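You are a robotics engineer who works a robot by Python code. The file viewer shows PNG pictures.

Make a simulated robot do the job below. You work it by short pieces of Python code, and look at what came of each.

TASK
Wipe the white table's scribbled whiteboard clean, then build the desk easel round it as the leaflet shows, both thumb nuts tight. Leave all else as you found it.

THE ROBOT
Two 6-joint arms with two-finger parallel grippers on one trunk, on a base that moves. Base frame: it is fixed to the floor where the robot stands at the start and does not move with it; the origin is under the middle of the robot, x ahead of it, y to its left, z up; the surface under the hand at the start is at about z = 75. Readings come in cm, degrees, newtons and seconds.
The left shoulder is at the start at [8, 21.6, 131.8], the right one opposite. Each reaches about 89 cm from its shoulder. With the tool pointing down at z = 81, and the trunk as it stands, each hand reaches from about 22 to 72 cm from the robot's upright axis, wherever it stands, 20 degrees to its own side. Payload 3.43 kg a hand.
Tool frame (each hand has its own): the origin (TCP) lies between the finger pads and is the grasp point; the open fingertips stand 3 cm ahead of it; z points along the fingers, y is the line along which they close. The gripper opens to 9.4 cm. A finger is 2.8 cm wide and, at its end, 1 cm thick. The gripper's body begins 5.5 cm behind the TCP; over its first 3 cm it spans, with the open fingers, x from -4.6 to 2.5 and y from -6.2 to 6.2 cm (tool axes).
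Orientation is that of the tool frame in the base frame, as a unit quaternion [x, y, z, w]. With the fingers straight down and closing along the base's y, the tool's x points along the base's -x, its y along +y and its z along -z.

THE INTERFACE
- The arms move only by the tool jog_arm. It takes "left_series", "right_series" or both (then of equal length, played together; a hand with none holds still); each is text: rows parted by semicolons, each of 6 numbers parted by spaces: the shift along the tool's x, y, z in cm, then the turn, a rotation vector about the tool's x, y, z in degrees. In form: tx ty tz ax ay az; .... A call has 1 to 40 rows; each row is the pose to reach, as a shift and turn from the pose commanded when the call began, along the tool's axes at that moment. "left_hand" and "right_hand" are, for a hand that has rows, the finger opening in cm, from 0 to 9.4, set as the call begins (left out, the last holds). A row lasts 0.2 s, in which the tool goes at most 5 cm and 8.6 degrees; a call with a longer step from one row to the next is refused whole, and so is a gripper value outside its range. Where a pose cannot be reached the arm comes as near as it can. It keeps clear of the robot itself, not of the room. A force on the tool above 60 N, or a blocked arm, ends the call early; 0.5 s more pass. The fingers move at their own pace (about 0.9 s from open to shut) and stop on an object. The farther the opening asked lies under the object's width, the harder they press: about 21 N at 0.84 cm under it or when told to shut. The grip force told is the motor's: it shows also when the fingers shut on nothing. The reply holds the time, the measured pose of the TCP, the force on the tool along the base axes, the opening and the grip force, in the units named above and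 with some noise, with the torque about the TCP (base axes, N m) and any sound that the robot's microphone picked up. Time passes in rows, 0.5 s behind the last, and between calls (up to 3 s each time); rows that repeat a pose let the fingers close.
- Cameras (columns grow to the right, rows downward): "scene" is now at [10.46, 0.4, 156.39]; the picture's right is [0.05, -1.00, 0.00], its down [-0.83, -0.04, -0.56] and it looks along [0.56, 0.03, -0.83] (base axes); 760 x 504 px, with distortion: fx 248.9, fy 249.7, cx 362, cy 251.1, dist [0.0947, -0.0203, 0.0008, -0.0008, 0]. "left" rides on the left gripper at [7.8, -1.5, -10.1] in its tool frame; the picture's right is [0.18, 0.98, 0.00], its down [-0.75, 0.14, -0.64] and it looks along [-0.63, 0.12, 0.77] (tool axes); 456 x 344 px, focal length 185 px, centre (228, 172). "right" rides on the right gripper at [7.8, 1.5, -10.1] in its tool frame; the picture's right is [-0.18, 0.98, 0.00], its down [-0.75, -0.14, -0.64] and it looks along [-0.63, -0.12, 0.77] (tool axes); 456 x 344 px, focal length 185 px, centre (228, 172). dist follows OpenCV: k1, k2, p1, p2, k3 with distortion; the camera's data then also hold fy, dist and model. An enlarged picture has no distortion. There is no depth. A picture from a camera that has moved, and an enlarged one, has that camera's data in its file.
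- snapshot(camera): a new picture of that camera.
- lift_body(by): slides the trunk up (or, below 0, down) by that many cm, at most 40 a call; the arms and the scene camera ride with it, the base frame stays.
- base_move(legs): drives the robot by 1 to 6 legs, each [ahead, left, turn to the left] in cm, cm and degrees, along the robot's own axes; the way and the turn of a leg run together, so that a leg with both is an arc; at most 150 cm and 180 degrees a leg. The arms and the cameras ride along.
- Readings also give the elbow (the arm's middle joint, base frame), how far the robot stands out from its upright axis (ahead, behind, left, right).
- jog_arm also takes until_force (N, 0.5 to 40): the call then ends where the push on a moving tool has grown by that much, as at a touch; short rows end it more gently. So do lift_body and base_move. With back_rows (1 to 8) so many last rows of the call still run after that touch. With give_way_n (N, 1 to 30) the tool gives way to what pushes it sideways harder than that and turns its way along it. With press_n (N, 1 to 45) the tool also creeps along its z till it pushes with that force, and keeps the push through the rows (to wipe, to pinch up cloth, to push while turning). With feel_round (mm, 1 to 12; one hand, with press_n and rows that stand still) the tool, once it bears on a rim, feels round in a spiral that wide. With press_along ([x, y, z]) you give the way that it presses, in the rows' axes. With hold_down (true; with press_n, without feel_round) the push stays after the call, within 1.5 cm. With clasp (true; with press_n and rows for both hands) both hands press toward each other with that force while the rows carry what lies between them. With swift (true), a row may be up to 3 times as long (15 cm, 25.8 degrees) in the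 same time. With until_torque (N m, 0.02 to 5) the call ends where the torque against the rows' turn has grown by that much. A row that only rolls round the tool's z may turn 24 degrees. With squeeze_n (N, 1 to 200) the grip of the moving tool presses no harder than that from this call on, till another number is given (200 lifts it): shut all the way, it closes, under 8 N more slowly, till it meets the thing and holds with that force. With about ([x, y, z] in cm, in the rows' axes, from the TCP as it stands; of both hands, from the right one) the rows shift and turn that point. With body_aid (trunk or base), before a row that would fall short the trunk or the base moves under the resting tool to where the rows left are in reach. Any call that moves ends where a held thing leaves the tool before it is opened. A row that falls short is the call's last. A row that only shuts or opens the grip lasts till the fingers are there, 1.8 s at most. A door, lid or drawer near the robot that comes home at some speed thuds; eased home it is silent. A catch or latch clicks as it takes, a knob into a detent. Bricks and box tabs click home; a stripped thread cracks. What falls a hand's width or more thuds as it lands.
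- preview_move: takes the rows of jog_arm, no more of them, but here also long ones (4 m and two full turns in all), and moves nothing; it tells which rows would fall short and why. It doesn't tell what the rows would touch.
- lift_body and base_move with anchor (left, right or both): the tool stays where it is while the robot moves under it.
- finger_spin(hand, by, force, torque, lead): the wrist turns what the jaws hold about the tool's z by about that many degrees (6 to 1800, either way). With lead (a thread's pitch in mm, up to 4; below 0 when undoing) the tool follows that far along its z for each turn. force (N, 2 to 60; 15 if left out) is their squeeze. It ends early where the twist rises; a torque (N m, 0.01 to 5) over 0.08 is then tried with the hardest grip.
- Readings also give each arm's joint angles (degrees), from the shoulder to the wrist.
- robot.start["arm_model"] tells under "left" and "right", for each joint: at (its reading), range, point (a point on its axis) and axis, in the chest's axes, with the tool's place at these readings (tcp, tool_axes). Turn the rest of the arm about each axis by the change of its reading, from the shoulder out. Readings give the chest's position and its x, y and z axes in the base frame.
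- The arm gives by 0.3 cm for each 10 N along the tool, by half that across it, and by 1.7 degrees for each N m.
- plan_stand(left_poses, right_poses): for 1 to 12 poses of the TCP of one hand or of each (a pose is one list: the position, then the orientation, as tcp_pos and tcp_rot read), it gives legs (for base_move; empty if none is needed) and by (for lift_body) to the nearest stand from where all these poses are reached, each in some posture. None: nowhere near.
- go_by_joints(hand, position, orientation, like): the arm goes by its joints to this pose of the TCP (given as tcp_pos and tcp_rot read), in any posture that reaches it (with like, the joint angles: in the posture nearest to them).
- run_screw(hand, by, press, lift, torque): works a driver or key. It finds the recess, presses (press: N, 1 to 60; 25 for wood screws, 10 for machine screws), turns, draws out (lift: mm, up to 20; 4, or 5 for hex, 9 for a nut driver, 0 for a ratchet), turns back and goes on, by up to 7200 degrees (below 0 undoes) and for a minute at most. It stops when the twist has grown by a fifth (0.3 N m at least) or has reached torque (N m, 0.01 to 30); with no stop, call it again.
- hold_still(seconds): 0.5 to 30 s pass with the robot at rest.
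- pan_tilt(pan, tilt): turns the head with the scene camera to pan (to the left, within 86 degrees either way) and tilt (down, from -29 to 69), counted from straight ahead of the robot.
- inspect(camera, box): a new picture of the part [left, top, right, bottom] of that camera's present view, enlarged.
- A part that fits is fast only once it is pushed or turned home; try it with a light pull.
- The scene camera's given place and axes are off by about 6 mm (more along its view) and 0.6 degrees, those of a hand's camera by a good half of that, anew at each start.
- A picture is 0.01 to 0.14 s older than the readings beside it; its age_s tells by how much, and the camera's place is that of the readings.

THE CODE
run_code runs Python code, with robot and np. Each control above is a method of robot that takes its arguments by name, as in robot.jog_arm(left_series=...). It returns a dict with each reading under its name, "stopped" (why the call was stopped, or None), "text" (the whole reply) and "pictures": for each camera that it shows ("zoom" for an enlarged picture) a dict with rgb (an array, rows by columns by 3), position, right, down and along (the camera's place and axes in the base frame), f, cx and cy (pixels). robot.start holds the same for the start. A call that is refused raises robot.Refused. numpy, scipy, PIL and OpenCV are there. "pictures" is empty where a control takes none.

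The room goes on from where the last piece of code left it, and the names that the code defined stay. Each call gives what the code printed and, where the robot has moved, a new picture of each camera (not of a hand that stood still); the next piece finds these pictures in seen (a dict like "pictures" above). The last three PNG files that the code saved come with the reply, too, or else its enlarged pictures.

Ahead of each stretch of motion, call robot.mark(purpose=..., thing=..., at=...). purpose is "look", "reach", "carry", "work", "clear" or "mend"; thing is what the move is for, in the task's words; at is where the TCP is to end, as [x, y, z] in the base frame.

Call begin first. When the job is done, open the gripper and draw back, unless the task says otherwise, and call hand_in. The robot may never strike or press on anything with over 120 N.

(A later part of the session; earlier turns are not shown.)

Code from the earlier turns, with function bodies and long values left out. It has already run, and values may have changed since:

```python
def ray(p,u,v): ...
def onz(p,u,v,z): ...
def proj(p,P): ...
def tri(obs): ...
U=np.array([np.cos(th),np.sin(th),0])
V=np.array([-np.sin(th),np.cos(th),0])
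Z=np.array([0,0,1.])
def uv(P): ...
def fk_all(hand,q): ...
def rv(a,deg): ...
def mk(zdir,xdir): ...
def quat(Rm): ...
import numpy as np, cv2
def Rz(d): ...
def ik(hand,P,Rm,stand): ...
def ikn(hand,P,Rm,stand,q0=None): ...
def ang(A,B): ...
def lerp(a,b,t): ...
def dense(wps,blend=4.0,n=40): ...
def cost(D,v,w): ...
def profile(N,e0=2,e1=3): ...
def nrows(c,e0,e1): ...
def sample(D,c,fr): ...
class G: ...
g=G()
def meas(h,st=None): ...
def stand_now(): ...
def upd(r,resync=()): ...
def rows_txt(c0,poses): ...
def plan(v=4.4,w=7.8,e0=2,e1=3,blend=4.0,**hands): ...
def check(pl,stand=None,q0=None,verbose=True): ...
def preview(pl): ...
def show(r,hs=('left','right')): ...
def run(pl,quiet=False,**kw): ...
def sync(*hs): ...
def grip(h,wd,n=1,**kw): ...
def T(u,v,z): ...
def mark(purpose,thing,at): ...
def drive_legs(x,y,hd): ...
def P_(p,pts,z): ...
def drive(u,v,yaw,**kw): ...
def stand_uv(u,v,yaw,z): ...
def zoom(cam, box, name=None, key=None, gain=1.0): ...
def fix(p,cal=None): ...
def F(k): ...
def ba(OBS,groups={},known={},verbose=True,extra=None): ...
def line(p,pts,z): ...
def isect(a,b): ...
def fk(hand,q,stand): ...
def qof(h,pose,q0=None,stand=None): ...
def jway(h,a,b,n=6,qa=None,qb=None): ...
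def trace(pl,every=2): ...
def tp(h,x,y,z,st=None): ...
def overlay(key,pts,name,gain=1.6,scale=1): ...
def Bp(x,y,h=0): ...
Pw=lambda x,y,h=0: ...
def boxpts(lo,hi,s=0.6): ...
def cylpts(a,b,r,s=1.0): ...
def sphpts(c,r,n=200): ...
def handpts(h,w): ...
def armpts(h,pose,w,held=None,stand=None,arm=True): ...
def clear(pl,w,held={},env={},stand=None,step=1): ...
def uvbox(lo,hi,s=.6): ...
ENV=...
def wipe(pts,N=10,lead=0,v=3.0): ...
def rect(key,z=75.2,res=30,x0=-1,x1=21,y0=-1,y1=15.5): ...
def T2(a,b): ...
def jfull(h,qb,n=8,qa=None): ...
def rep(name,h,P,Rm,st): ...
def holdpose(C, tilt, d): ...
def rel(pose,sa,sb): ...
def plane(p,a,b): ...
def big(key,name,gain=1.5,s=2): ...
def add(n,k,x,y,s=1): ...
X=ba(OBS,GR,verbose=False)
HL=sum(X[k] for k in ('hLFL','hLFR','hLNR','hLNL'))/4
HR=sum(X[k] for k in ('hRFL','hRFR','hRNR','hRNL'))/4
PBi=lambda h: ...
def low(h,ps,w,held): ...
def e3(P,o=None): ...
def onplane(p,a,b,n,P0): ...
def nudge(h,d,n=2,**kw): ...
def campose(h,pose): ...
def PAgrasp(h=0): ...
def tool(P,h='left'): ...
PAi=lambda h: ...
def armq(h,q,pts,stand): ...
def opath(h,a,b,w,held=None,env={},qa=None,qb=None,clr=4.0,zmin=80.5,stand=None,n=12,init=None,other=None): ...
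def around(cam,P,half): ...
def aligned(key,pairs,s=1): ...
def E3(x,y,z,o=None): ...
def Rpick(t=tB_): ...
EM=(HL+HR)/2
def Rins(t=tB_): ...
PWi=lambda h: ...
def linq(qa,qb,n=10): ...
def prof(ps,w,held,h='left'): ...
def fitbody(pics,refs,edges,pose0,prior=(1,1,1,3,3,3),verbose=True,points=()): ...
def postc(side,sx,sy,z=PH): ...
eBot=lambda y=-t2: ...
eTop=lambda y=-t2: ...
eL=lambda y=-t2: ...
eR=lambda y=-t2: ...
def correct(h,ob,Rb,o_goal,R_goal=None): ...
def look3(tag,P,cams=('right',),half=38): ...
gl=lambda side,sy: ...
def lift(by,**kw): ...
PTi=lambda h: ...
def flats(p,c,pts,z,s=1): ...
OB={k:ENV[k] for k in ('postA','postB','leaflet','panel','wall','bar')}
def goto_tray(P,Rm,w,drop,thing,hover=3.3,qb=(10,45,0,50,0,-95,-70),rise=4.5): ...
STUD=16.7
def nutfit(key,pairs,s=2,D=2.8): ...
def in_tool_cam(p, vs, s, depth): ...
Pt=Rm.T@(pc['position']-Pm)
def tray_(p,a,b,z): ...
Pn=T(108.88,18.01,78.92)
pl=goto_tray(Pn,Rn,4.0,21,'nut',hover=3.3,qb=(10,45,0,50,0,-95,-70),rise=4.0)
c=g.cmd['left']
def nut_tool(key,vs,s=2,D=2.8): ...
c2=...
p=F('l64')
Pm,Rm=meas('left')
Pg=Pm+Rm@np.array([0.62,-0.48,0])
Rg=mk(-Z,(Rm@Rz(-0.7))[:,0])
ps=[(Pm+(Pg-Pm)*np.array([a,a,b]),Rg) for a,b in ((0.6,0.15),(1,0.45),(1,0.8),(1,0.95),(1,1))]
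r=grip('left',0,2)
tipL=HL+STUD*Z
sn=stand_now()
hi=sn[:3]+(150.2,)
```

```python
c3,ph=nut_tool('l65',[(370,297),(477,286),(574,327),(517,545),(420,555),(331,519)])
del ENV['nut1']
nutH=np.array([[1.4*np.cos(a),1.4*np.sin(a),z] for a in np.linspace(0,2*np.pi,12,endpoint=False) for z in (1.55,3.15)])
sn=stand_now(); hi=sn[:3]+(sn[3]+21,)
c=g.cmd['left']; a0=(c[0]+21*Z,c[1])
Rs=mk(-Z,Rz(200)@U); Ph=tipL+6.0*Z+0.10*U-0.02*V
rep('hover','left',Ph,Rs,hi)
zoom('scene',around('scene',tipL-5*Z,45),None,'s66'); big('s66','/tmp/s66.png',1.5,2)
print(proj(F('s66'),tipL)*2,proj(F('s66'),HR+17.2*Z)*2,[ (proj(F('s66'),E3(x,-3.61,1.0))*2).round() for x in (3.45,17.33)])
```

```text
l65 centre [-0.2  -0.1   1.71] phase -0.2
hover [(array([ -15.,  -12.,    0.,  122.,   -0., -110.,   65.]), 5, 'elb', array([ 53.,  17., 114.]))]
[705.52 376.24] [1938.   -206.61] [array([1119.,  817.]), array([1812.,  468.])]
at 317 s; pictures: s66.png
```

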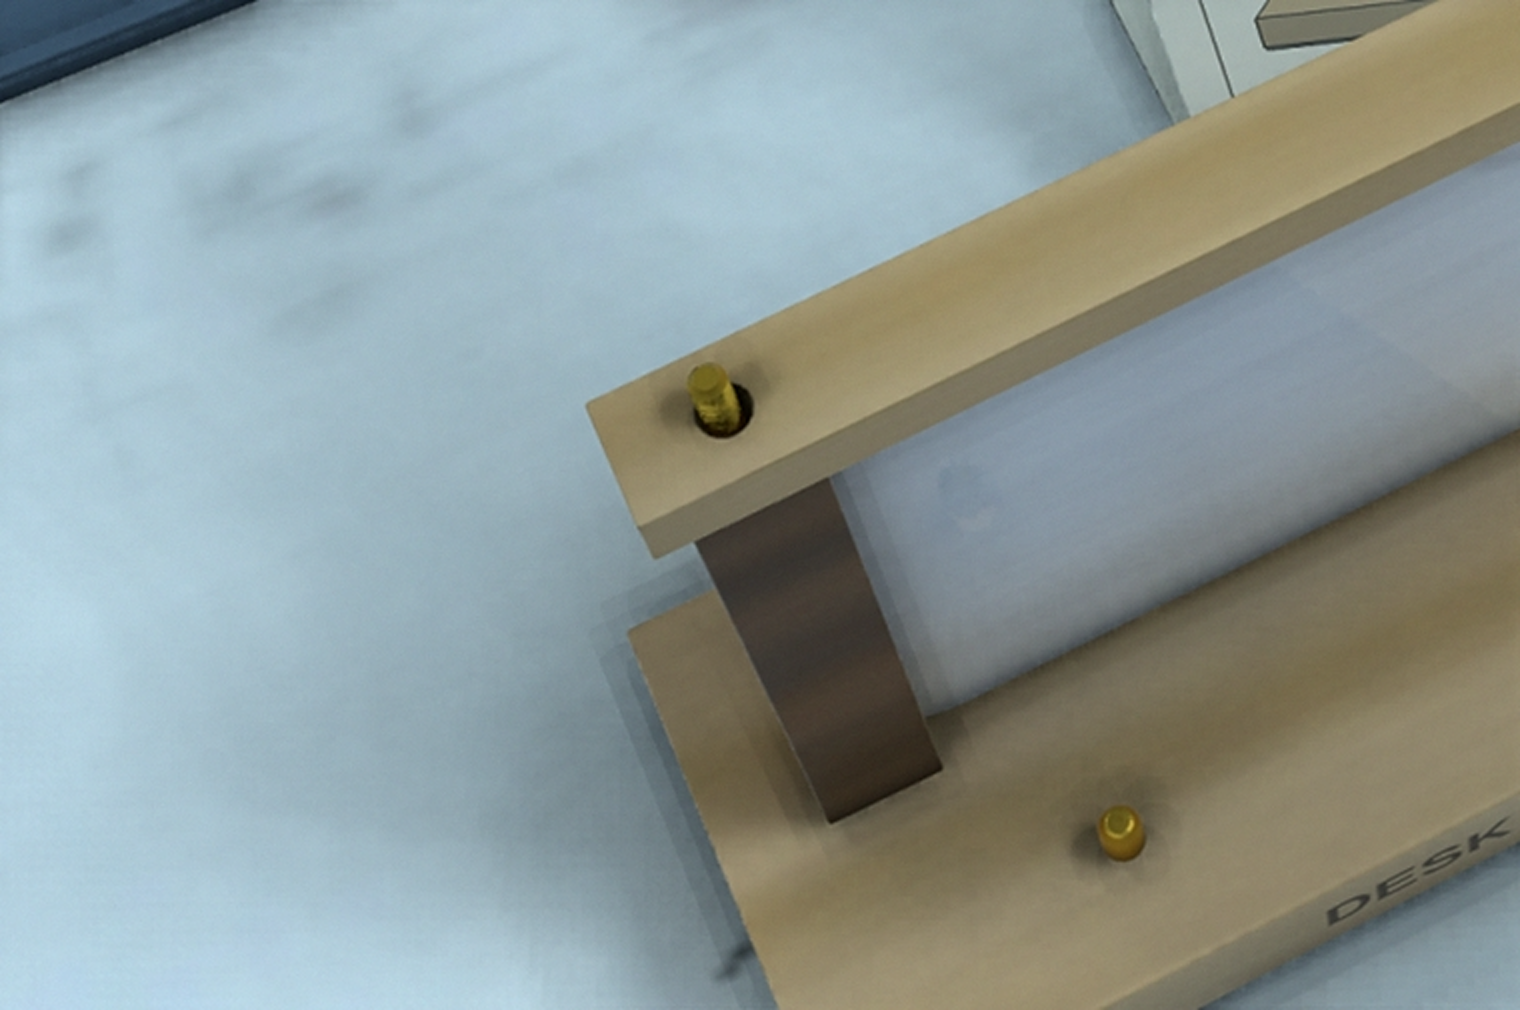

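```python
mark('carry','second thumb nut',Ph)
lift(21)
c=g.cmd['left']
wp=opath('left',c,(Ph,Rs),2.7,nutH,OB,qb=[-15,-12,0,122,0,-110,65],clr=3.0,zmin=96,other=armpts('right',g.cmd['right'],4.4),init=[0,0,0,0,0,0]+[0]*6)
pl=plan(left=wp+[(Ph,Rs)],e1=3,v=4.0)
check(pl); trace(pl); clear(pl,{'left':2.7,'right':4.4},{'left':nutH},ENV); preview(pl); print(low('left',pl['left'],2.7,nutH))
```

```text
t=319.9 stopped: None
  left uv [108.8   17.87  99.8 ] err [0. 0. 0.] 0.00 deg F [-0.5 -0.2 -0.5] T [-0.01 -0.01  0.01] w 2.72 gf 21.2
  right uv [ 66.4  -37.07 102.76] err [0. 0. 0.] 0.00 deg F [0.3 0.2 1.1] T [-0.03 -0.01  0.01] w 4.45 gf 0.2
(37.76, -8.77, np.float64(-41.209102196609756), 149.96)
opath cost 132 [ 8. -5. 10. -0. -5. -8. -0.  0.  0.  0. -1.  0.]
left 16 rows; margin 4.4 at row 12; jump 12.9; elbow z min 113.6; end q [ -15.  -12.    0.  123.    0. -111.   65.]
left (108,17,100) (104,14,100) (99,11,100) (94,8,100) (89,4,100) (84,0,101) (79,-3,101) (76,-5,101)
clearance {'left z': (96.57, 1), 'left postB': (2.53, 14), 'left panel': (5.37, 14), 'left bar': (3.81, 13)}
every row is in reach
[96.6, 96.6, 96.6, 96.7, 96.8, 96.9, 97.0, 97.1, 97.2, 97.3, 97.4, 97.5, 97.6, 97.7, 97.8, 97.8]
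at 320 s; pictures: scene, right, left
```

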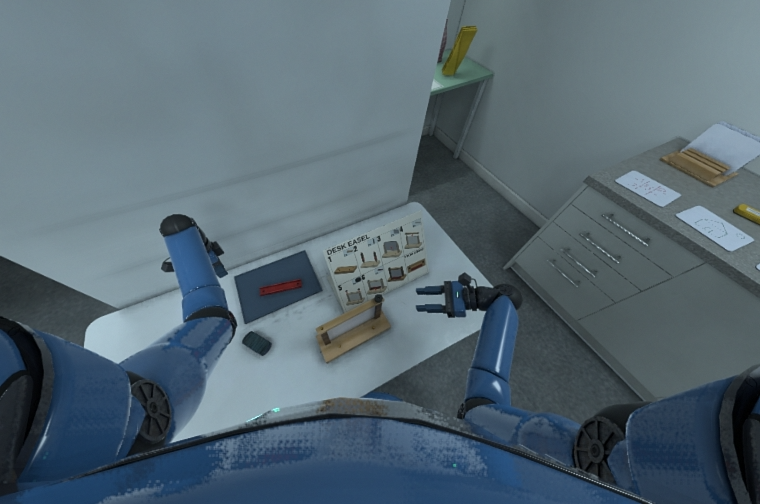

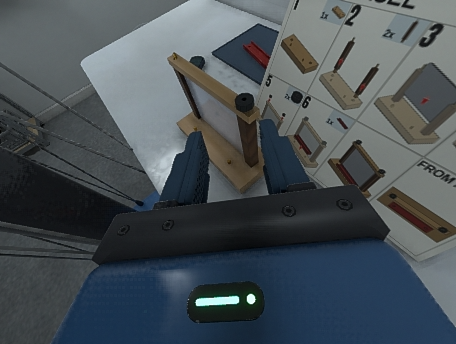

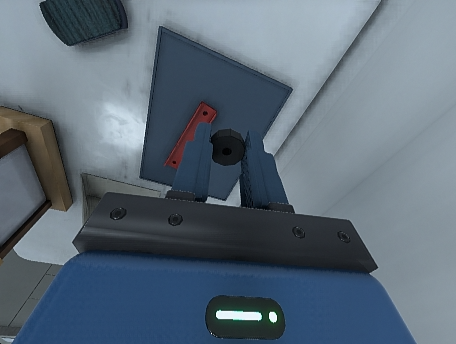

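```python
zoom('left',[130,90,250,180],None,'l67'); zoom('scene',around('scene',(X['ledL']+X['ledR'])/2,32),None,'s67')
r=run(pl)
zoom('left',around('left',tipL+3.0*Z,38),None,'l68')
zoom('right',around('right',tipL+2.2*Z,38),None,'r68')
zoom('scene',around('scene',tipL+2.2*Z,45),None,'s68')
big('l68','/tmp/l68.png',2.0,3); big('r68','/tmp/r68.png',1.6,3); big('s68','/tmp/s68.png',1.6,1)
```

```text
t=323.7 stopped: None
  left uv [ 75.56  -5.11 100.68] err [ 0.08  0.25 -0.29] 0.47 deg F [ 0.5 -0.1 -0.2] T [-0.01  0.02 -0.02] w 2.72 gf 21.0
  > left joints allow a turn about the tool's z of: [230.0, -100.0]
at 324 s; pictures: scene, left, l68.png, r68.png, s68.png
```

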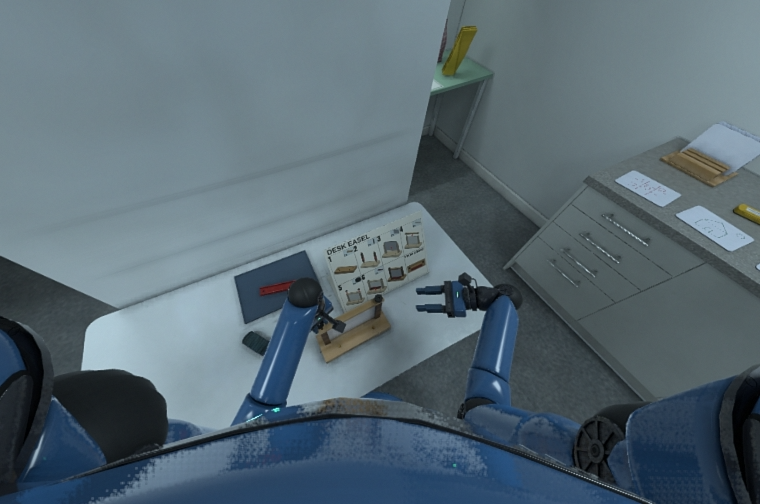

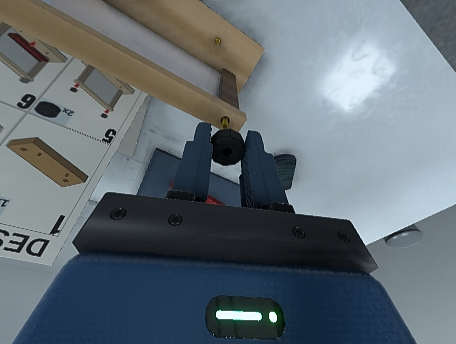

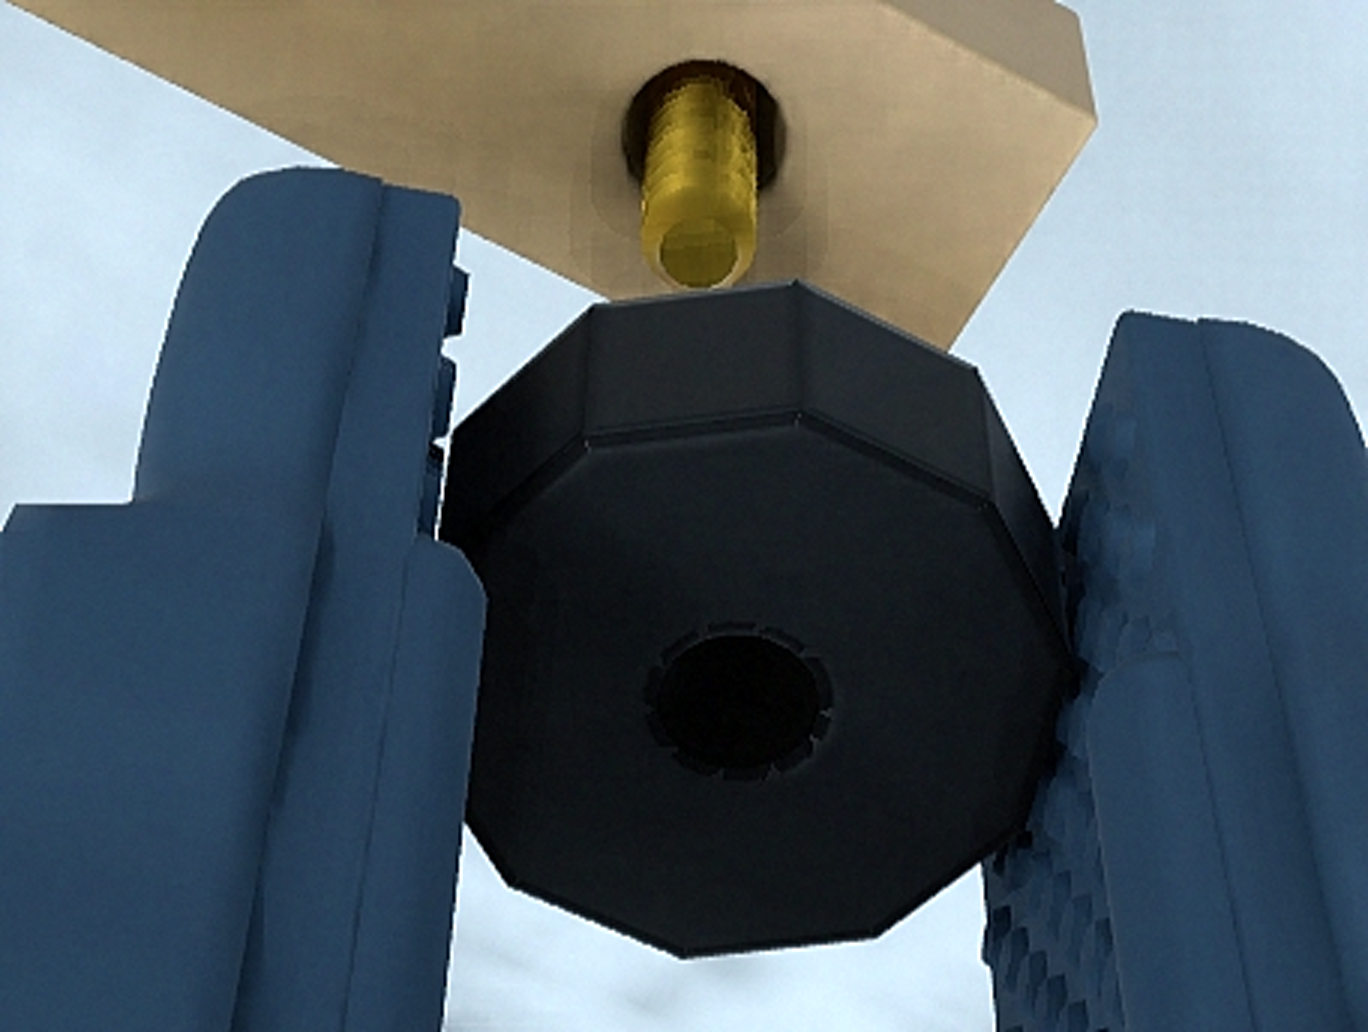

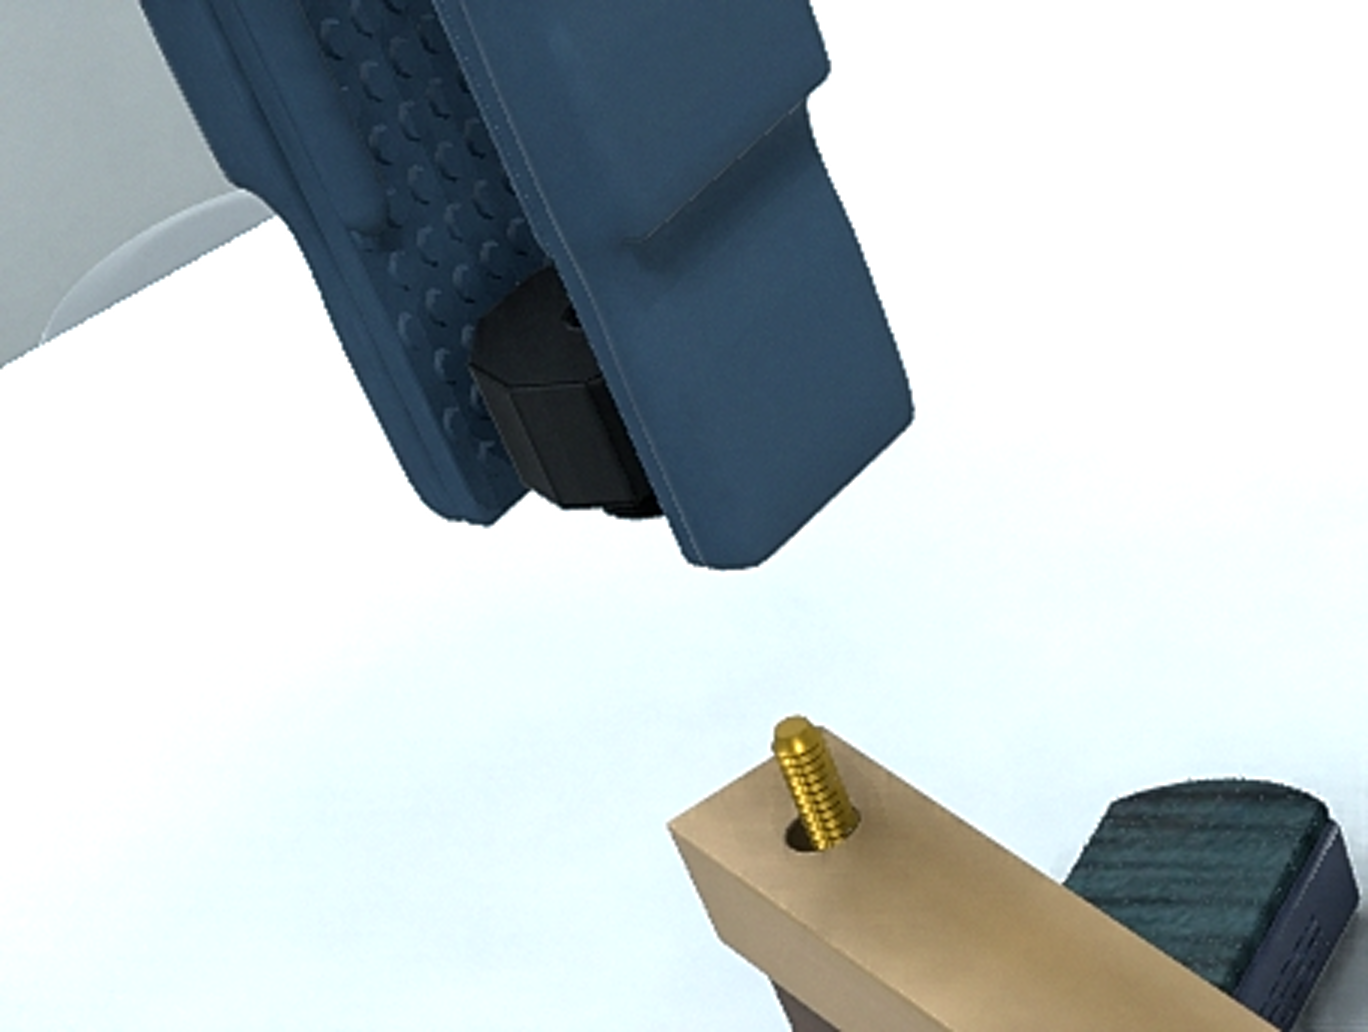

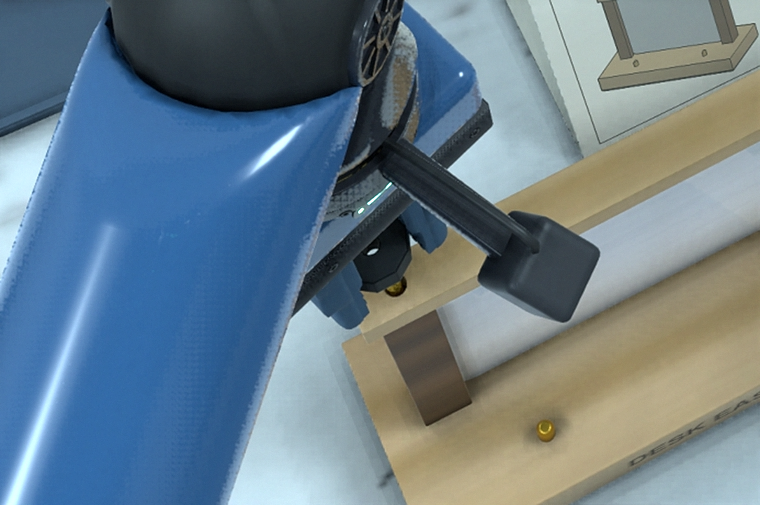

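```python
pl_,pr_=F('l68'),F('r68'); Pm,Rm=meas('left')
S_,r1=tri([(pl_,698/3,254/3),(pr_,794/3,726/3)]); N_,r2=tri([(pl_,738/3,701/3),(pr_,592/3,311/3)])
print(uv(S_),r1,uv(N_),r2,'d',uv(S_)-uv(N_))
zn=tp('left',0,0,1.75)[2]
for nm,p,a,b in (('l',pl_,(698,254),(738,701)),('r',pr_,(794,726),(592,311))):
    for dz in (-0.15,0,0.15):
        s=onz(p,a[0]/3,a[1]/3,tipL[2]); n=onz(p,b[0]/3,b[1]/3,zn+dz)
        print(nm,dz,uv(s),uv(n),(uv(s)-uv(n))[:2], 'nut in tool',tool(n))
# nut vertices seen by the right camera
for a in ((470,365),(512,387),(603,378)): print(tool(onz(pr_,a[0]/3,a[1]/3,zn)), end=' ')
print(); print([np.round([1.4*np.cos(t),1.4*np.sin(t)],2) for t in np.radians([-36,0,36,72])])
print('tool tilt',uv(Rm[:,2]+T(0,0,0))-uv(T(0,0,0)))
```

```text
[75.66 -5.22 94.91] [0.01, 0.01] [75.51 -5.   98.93] [0.04, 0.04] d [ 0.15 -0.23 -4.02]
l -0.15 [75.62 -5.24 94.97] [75.65 -4.94 98.78] [-0.03 -0.3 ] nut in tool [-0.13  0.13  1.9 ]
l 0 [75.62 -5.24 94.97] [75.56 -4.99 98.93] [ 0.06 -0.25] nut in tool [-0.03  0.11  1.75]
l 0.15 [75.62 -5.24 94.97] [75.47 -5.04 99.08] [ 0.15 -0.2 ] nut in tool [0.07 0.1  1.6 ]
r -0.15 [75.63 -5.34 94.97] [75.59 -4.65 98.78] [ 0.05 -0.69] nut in tool [-0.17  0.43  1.9 ]
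r 0 [75.63 -5.34 94.97] [75.47 -5.04 98.93] [ 0.17 -0.31] nut in tool [0.07 0.1  1.75]
r 0.15 [75.63 -5.34 94.97] [75.35 -5.43 99.08] [0.29 0.08] nut in tool [ 0.32 -0.22  1.6 ]
[1.17 0.81 1.74] [1.39 0.02 1.74] [ 1.04 -0.92  1.74] 
[array([ 1.13, -0.82]), array([1.4, 0. ]), array([1.13, 0.82]), array([0.43, 1.33])]
tool tilt [ 0.01  0.   -1.  ]
at 324 s; pictures: none, as the robot has not moved
```

```python
sync('left'); c=g.cmd['left']; print(uv(c[0])); d=0.12*U-0.23*V
Rv=mk(-Z,c[1][:,0])
zs=[-0.45,-1.1,-1.7,-2.1]+[-2.2-0.11*k for k in range(0,13)]
ps=[(c[0]+d*min(1,(i+1)/3)+z*Z,Rv) for i,z in enumerate(zs)]
mark('carry','thumb nut onto the left stud',ps[-4][0])
r=run({'left':ps},until_force=3)
print(uv(meas('left')[0]),uv(g.cmd['left'][0]))
zoom('left',around('left',tp('left',0,0,2.5),50),None,'l69'); zoom('right',around('right',tipL+0.3*Z,38),None,'r69')
big('l69','/tmp/l69.png',1.8,2); big('r69','/tmp/r69.png',1.3,2)
```

```text
[ 75.56  -5.11 100.68]
t=327.5 stopped: stopped in row 16 (left hand): the force on the tool changed by as much as was asked; the commanded pose now lies on the row's line, as far along as the tool got
  left uv [75.6  -5.43 97.56] err [0. 0. 0.] 0.00 deg F [0.  0.  1.3] T [ 0.    0.02 -0.03] w 2.72 gf 21.0
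  > left joints allow a turn about the tool's z of: [230.0, -100.0]
  > stopped in row 16 (left hand): the force on the tool changed by as much as was asked; the commanded pose now lies on the row's line, as far along as the tool got
[75.6  -5.43 97.56] [75.6  -5.43 97.56]
at 328 s; pictures: scene, left, l69.png, r69.png
```

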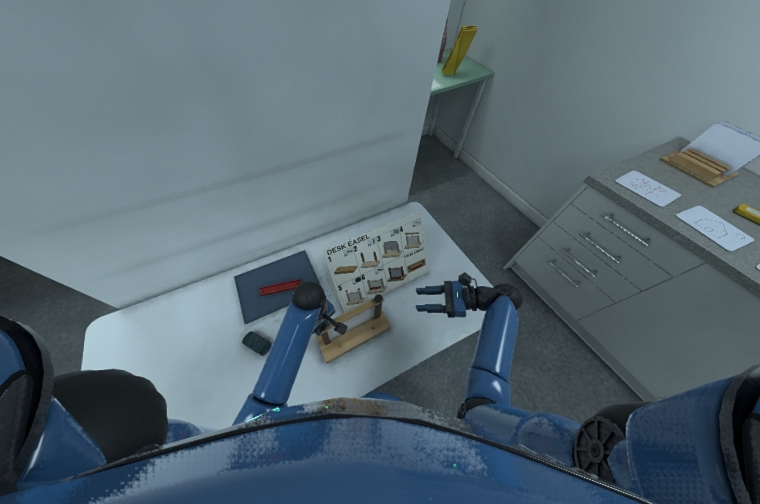

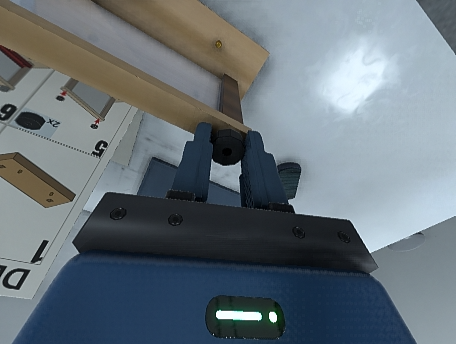

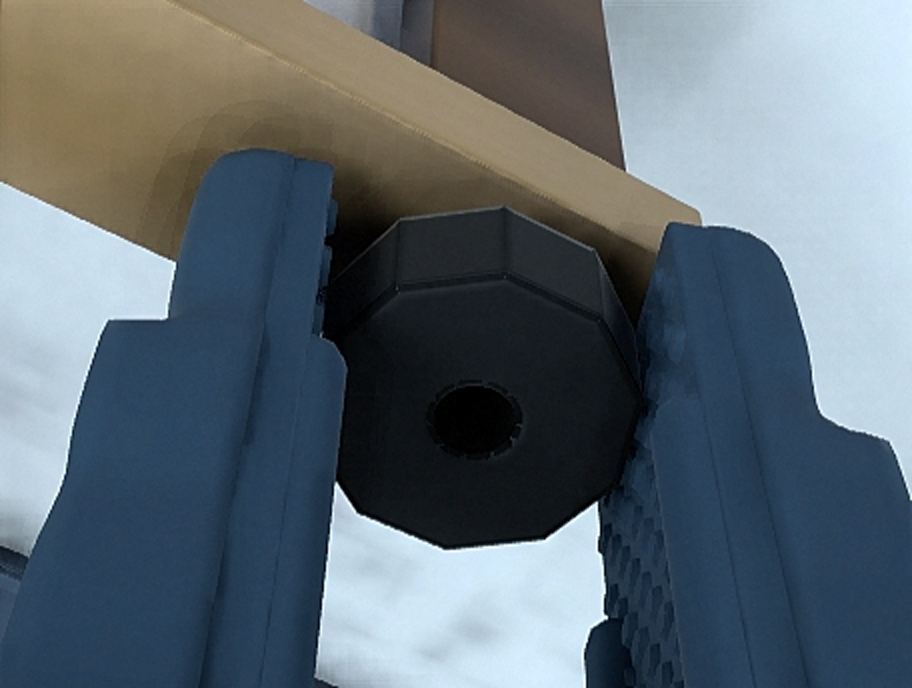

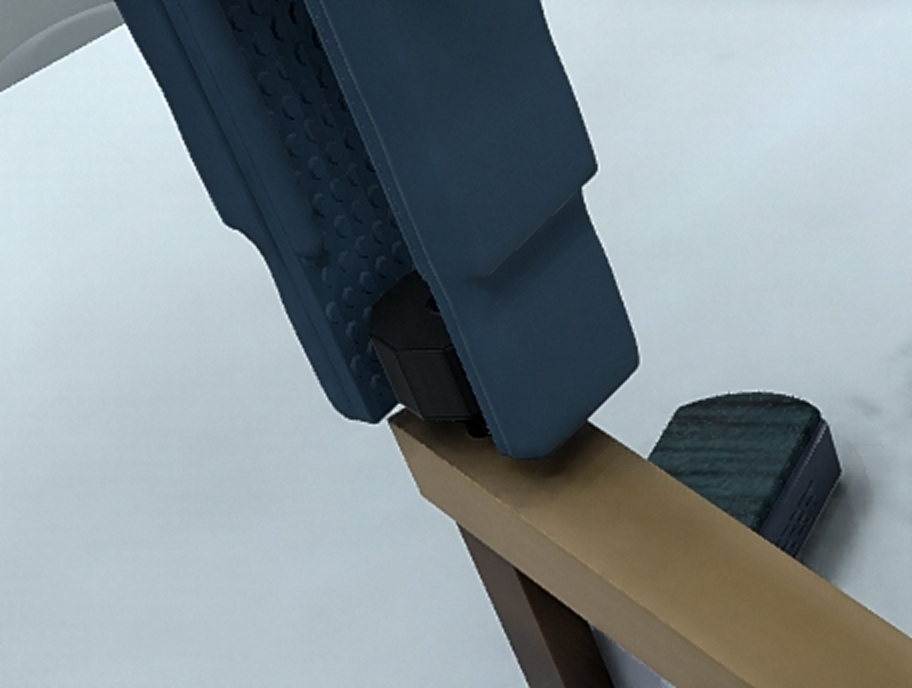

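```python
c=g.cmd['left']
mark('work','thumb nut on the left stud',c[0]-0.35*Z)
rows='; '.join(f'0 0 0 0 0 {a}' for a in [8,24]+[24+22*k for k in range(1,9)]+[210,214])
r=upd(robot.jog_arm(left_series=rows,press_n=4,until_torque=0.25),('left',)); show(r,('left',))
print(r['left_joint angles'])
if r['stopped'] or abs(r['left_torque'][2])>0.15: raise RuntimeError('look first')
r=upd(robot.finger_spin(hand='left',by=1080,lead=1.0,force=15),('left',)); show(r,('left',))
print({k:r[k] for k in r if k in ('stopped','fingers rolled','strokes','left_joint angles')})
zoom('left',around('left',tp('left',0,0,2.5),50),None,'l70'); zoom('right',around('right',tipL+0.3*Z,38),None,'r70')
big('l70','/tmp/l70.png',1.8,2); big('r70','/tmp/r70.png',1.3,2)
```

```text
t=330.6 stopped: None
  left uv [75.58 -5.48 97.5 ] err [0. 0. 0.] 0.00 deg F [0.3 0.4 3.9] T [ 0.06  0.03 -0.01] w 2.72 gf 21.1
  > left joints allow a turn about the tool's z of: [20.0, -320.0]
[-15.1, -12.7, 0.0, 116.8, -0.1, -104.6, -149.0]
t=397.4 stopped: None
  left uv [75.52 -5.3  97.2 ] err [0. 0. 0.] 0.00 deg F [ 0.9 -0.1  0.7] T [0.02 0.01 0.03] w 4.23 gf 0.2
  > fingers rolled: 1080.0
  > strokes: 7
{'stopped': None, 'left_joint angles': [-14.9, -13.1, 0.0, 116.6, 0.2, -103.8, -149.9], 'fingers rolled': 1080.0, 'strokes': 7}
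at 397 s; pictures: scene, left, l70.png, r70.png
```

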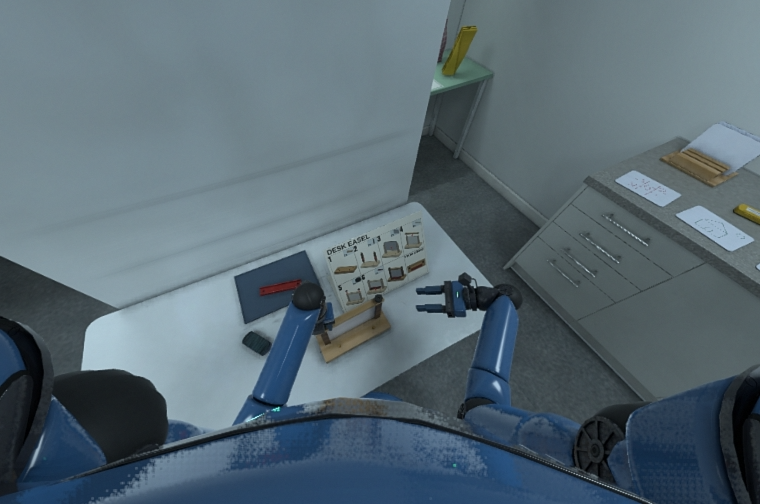

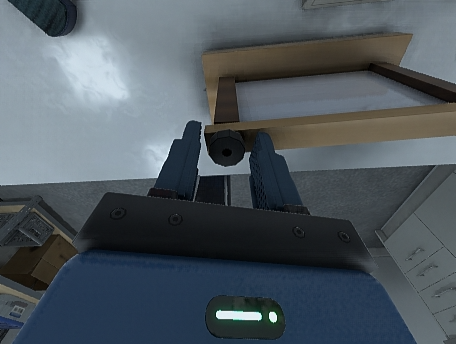

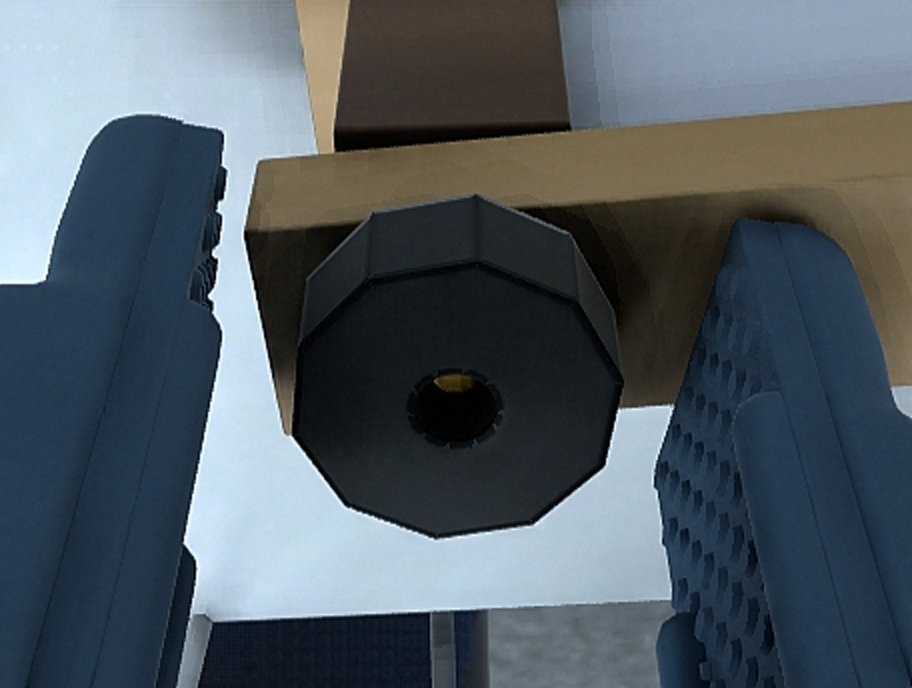

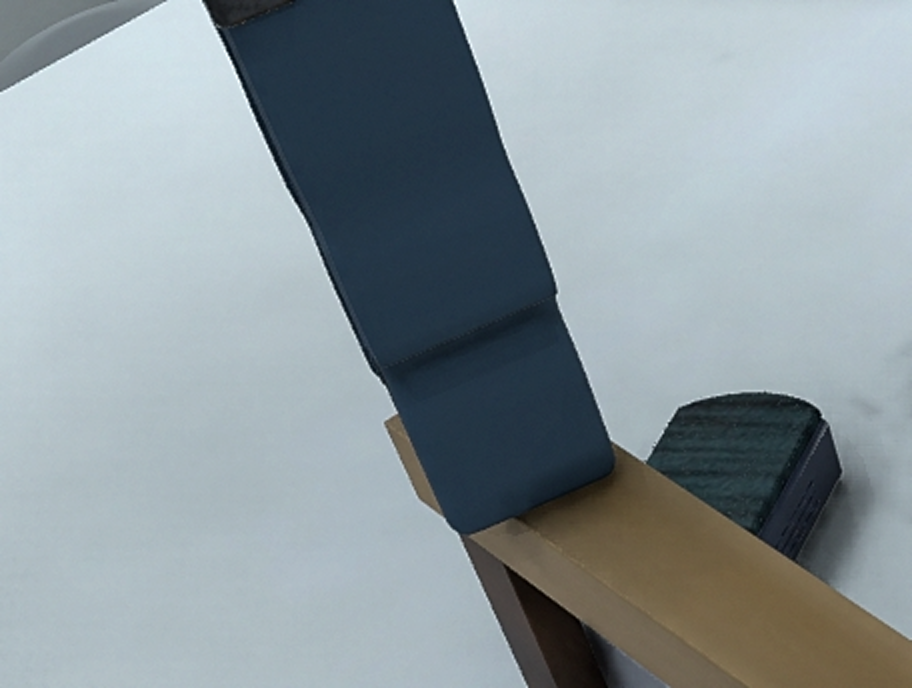

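```python
c4,ph=nut_tool('l70',[(370,279),(477,266),(576,299),(622,382),(605,467),(534,522),(437,538),(347,505),(293,434),(299,345)])
c=g.cmd['left']; off=np.array([c4[0]+0.2,c4[1]+0.1,0]); print(off)
mark('work','thumb nut on the left stud',c[0])
back=-216+ph+0.3
an=list(np.linspace(0,back,12)[1:]); 
off=off if np.linalg.norm(off)>0.12 else off*0
rows='; '.join(f'{off[0]:.2f} {off[1]:.2f} 0 0 0 {a:.1f}' for a in an)
r=upd(robot.jog_arm(left_series=rows),('left',)); show(r,('left',))
if r['stopped']: raise RuntimeError
r=grip('left',0,2)
rows='; '.join(f'0 0 0 0 0 {a}' for a in np.arange(8,217,8))
r=upd(robot.jog_arm(left_series=rows,until_torque=0.3),('left',)); show(r,('left',)); print(r['left_joint angles'])
zoom('left',around('left',tp('left',0,0,2.5),50),None,'l71'); big('l71','/tmp/l71.png',1.8,2)
zoom('right',around('right',EM+8*Z,90),None,'r71'); big('r71','/tmp/r71.png',1.3,2)
```

```text
l70 centre [-0.15 -0.11  1.51] phase -3.3
[ 0.05 -0.01  0.  ]
t=400.1 stopped: None
  left uv [75.5  -5.25 97.19] err [0. 0. 0.] 0.00 deg F [-0.5  0.9  0.3] T [ 0.01 -0.01  0.04] w 4.21 gf 0.1
  > left joints allow a turn about the tool's z of: [240.0, -100.0]
t=401.0 stopped: None
  left uv [75.51 -5.28 97.19] err [ 0.   -0.03  0.  ] 0.00 deg F [-0.3 -0.4  1.6] T [0.03 0.   0.02] w 2.69 gf 20.8
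  > left joints allow a turn about the tool's z of: [240.0, -100.0]
t=407.0 stopped: stopped in row 25 (left hand): the torque grew by the amount asked; the commanded pose is now the measured one
  left uv [75.48 -5.29 97.2 ] err [0. 0. 0.] 0.00 deg F [0.8 0.8 1.2] T [ 0.03  0.   -0.24] w 2.59 gf 21.1
  > left joints allow a turn about the tool's z of: [40.0, -290.0]
  > stopped in row 25 (left hand): the torque grew by the amount asked; the commanded pose is now the measured one
[-15.1, -13.1, 0.0, 116.6, -0.1, -103.8, -123.9]
at 407 s; pictures: scene, left, l71.png, r71.png
```

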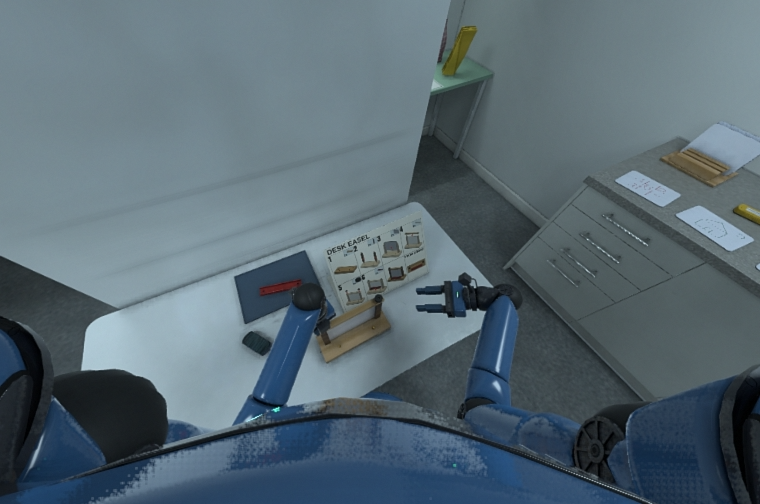

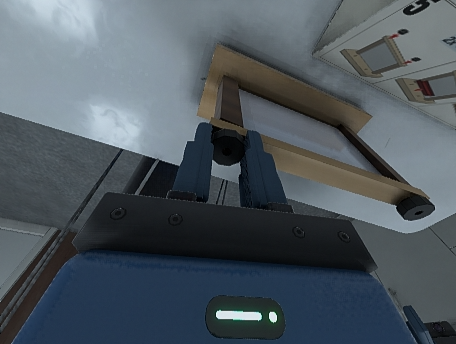

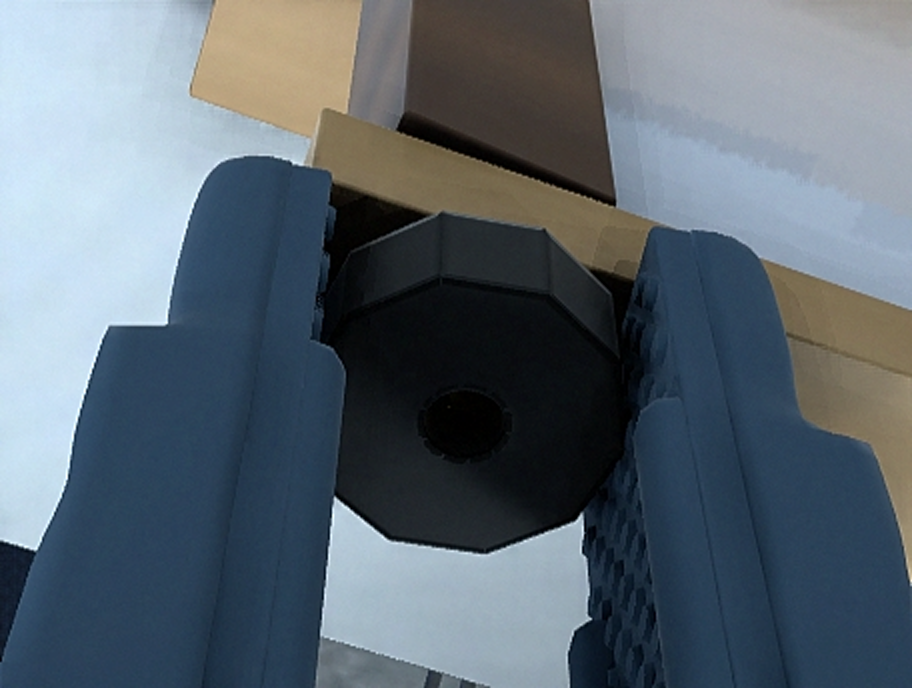

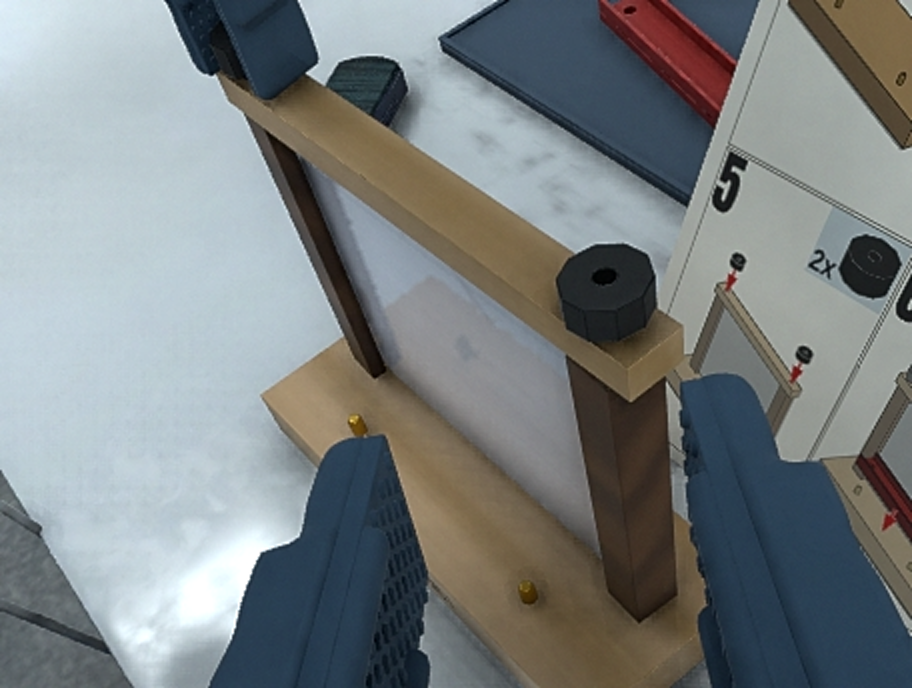

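```python
mark('work','thumb nut on the left stud',g.cmd['left'][0])
rows='; '.join(f'0 0 0 0 0 {a}' for a in np.arange(3,34,3))
r=upd(robot.jog_arm(left_series=rows),('left',)); show(r,('left',)); print(r['left_joint angles'])
zoom('left',around('left',tp('left',0,0,2.5),50),None,'l72'); big('l72','/tmp/l72.png',2.5,2)
zoom('right',around('right',EM+8*Z,90),None,'r72'); big('r72','/tmp/r72.png',1.3,2)
```

```text
t=409.5 stopped: None
  left uv [75.44 -5.28 97.15] err [0. 0. 0.] 0.00 deg F [-0.7 -0.2  5.2] T [-0.01 -0.01  0.2 ] w 2.72 gf 21.2
  > left joints allow a turn about the tool's z of: [10.0, -320.0]
[-15.1, -13.1, 0.0, 116.6, 0.0, -103.8, -155.7]
at 410 s; pictures: scene, left, l72.png, r72.png
```

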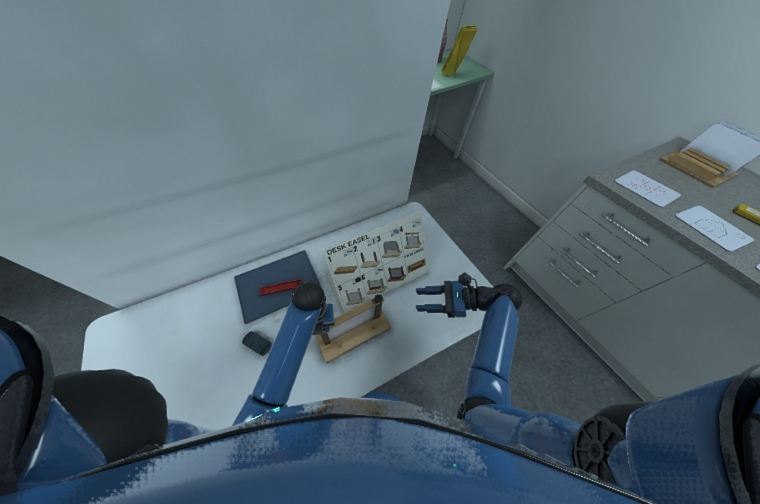

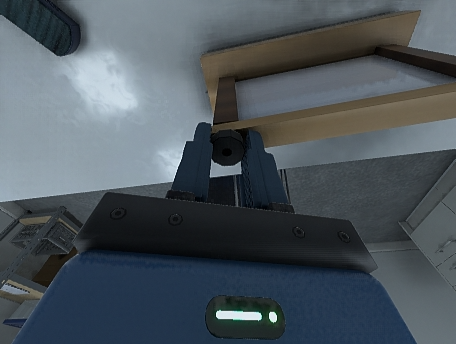

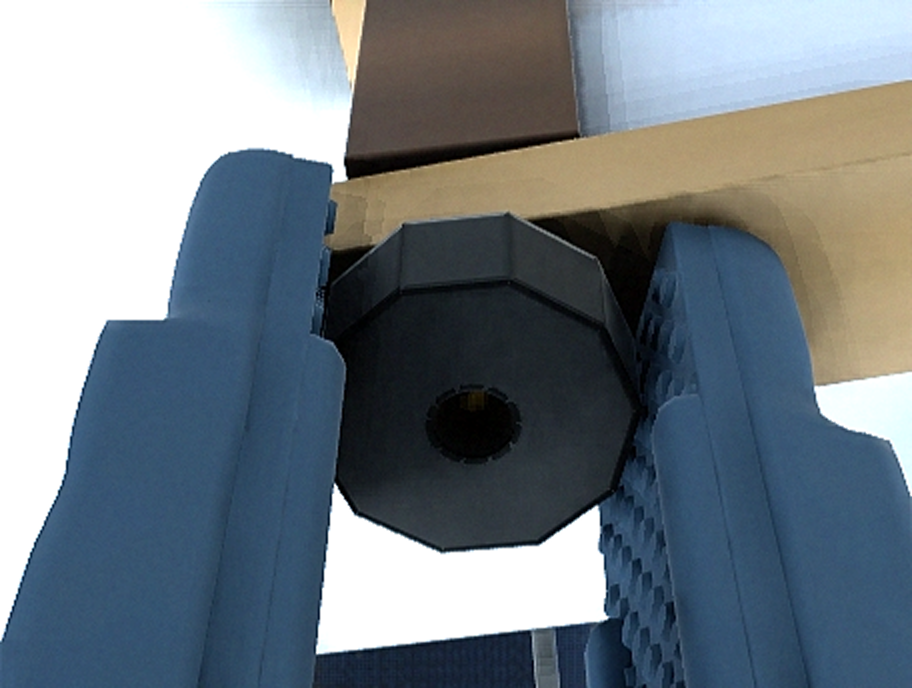

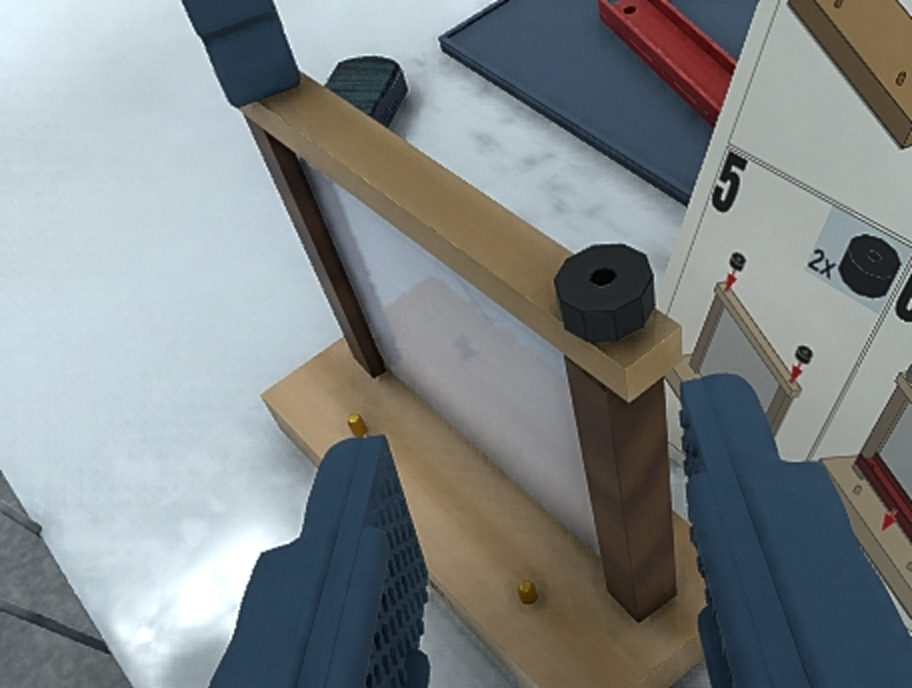

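```python
nut_tool('l72',[(401,291),(510,282),(603,327),(540,543),(443,551),(356,513)])
rows='; '.join(f'0 0 -0.12 0 0 {a}' for a in (2.5,5,7.5,10))
r=upd(robot.jog_arm(left_series=rows),('left',)); show(r,('left',)); print(r['left_joint angles'])
zoom('left',around('left',tp('left',0,0,2.5),50),None,'l73'); big('l73','/tmp/l73.png',2.5,2)
```

```text
l72 centre [-0.22 -0.1   1.65] phase 1.3
t=410.6 stopped: None
  left uv [75.6  -5.26 97.32] err [0. 0. 0.] 0.00 deg F [ 0.4 -1.   0. ] T [-0.01 -0.02  0.14] w 2.7 gf 21.1
  > left joints allow a turn about the tool's z of: [0.0, -330.0]
[-15.1, -13.0, 0.0, 116.6, 0.0, -104.0, -165.9]
at 411 s; pictures: scene, left, l73.png
```

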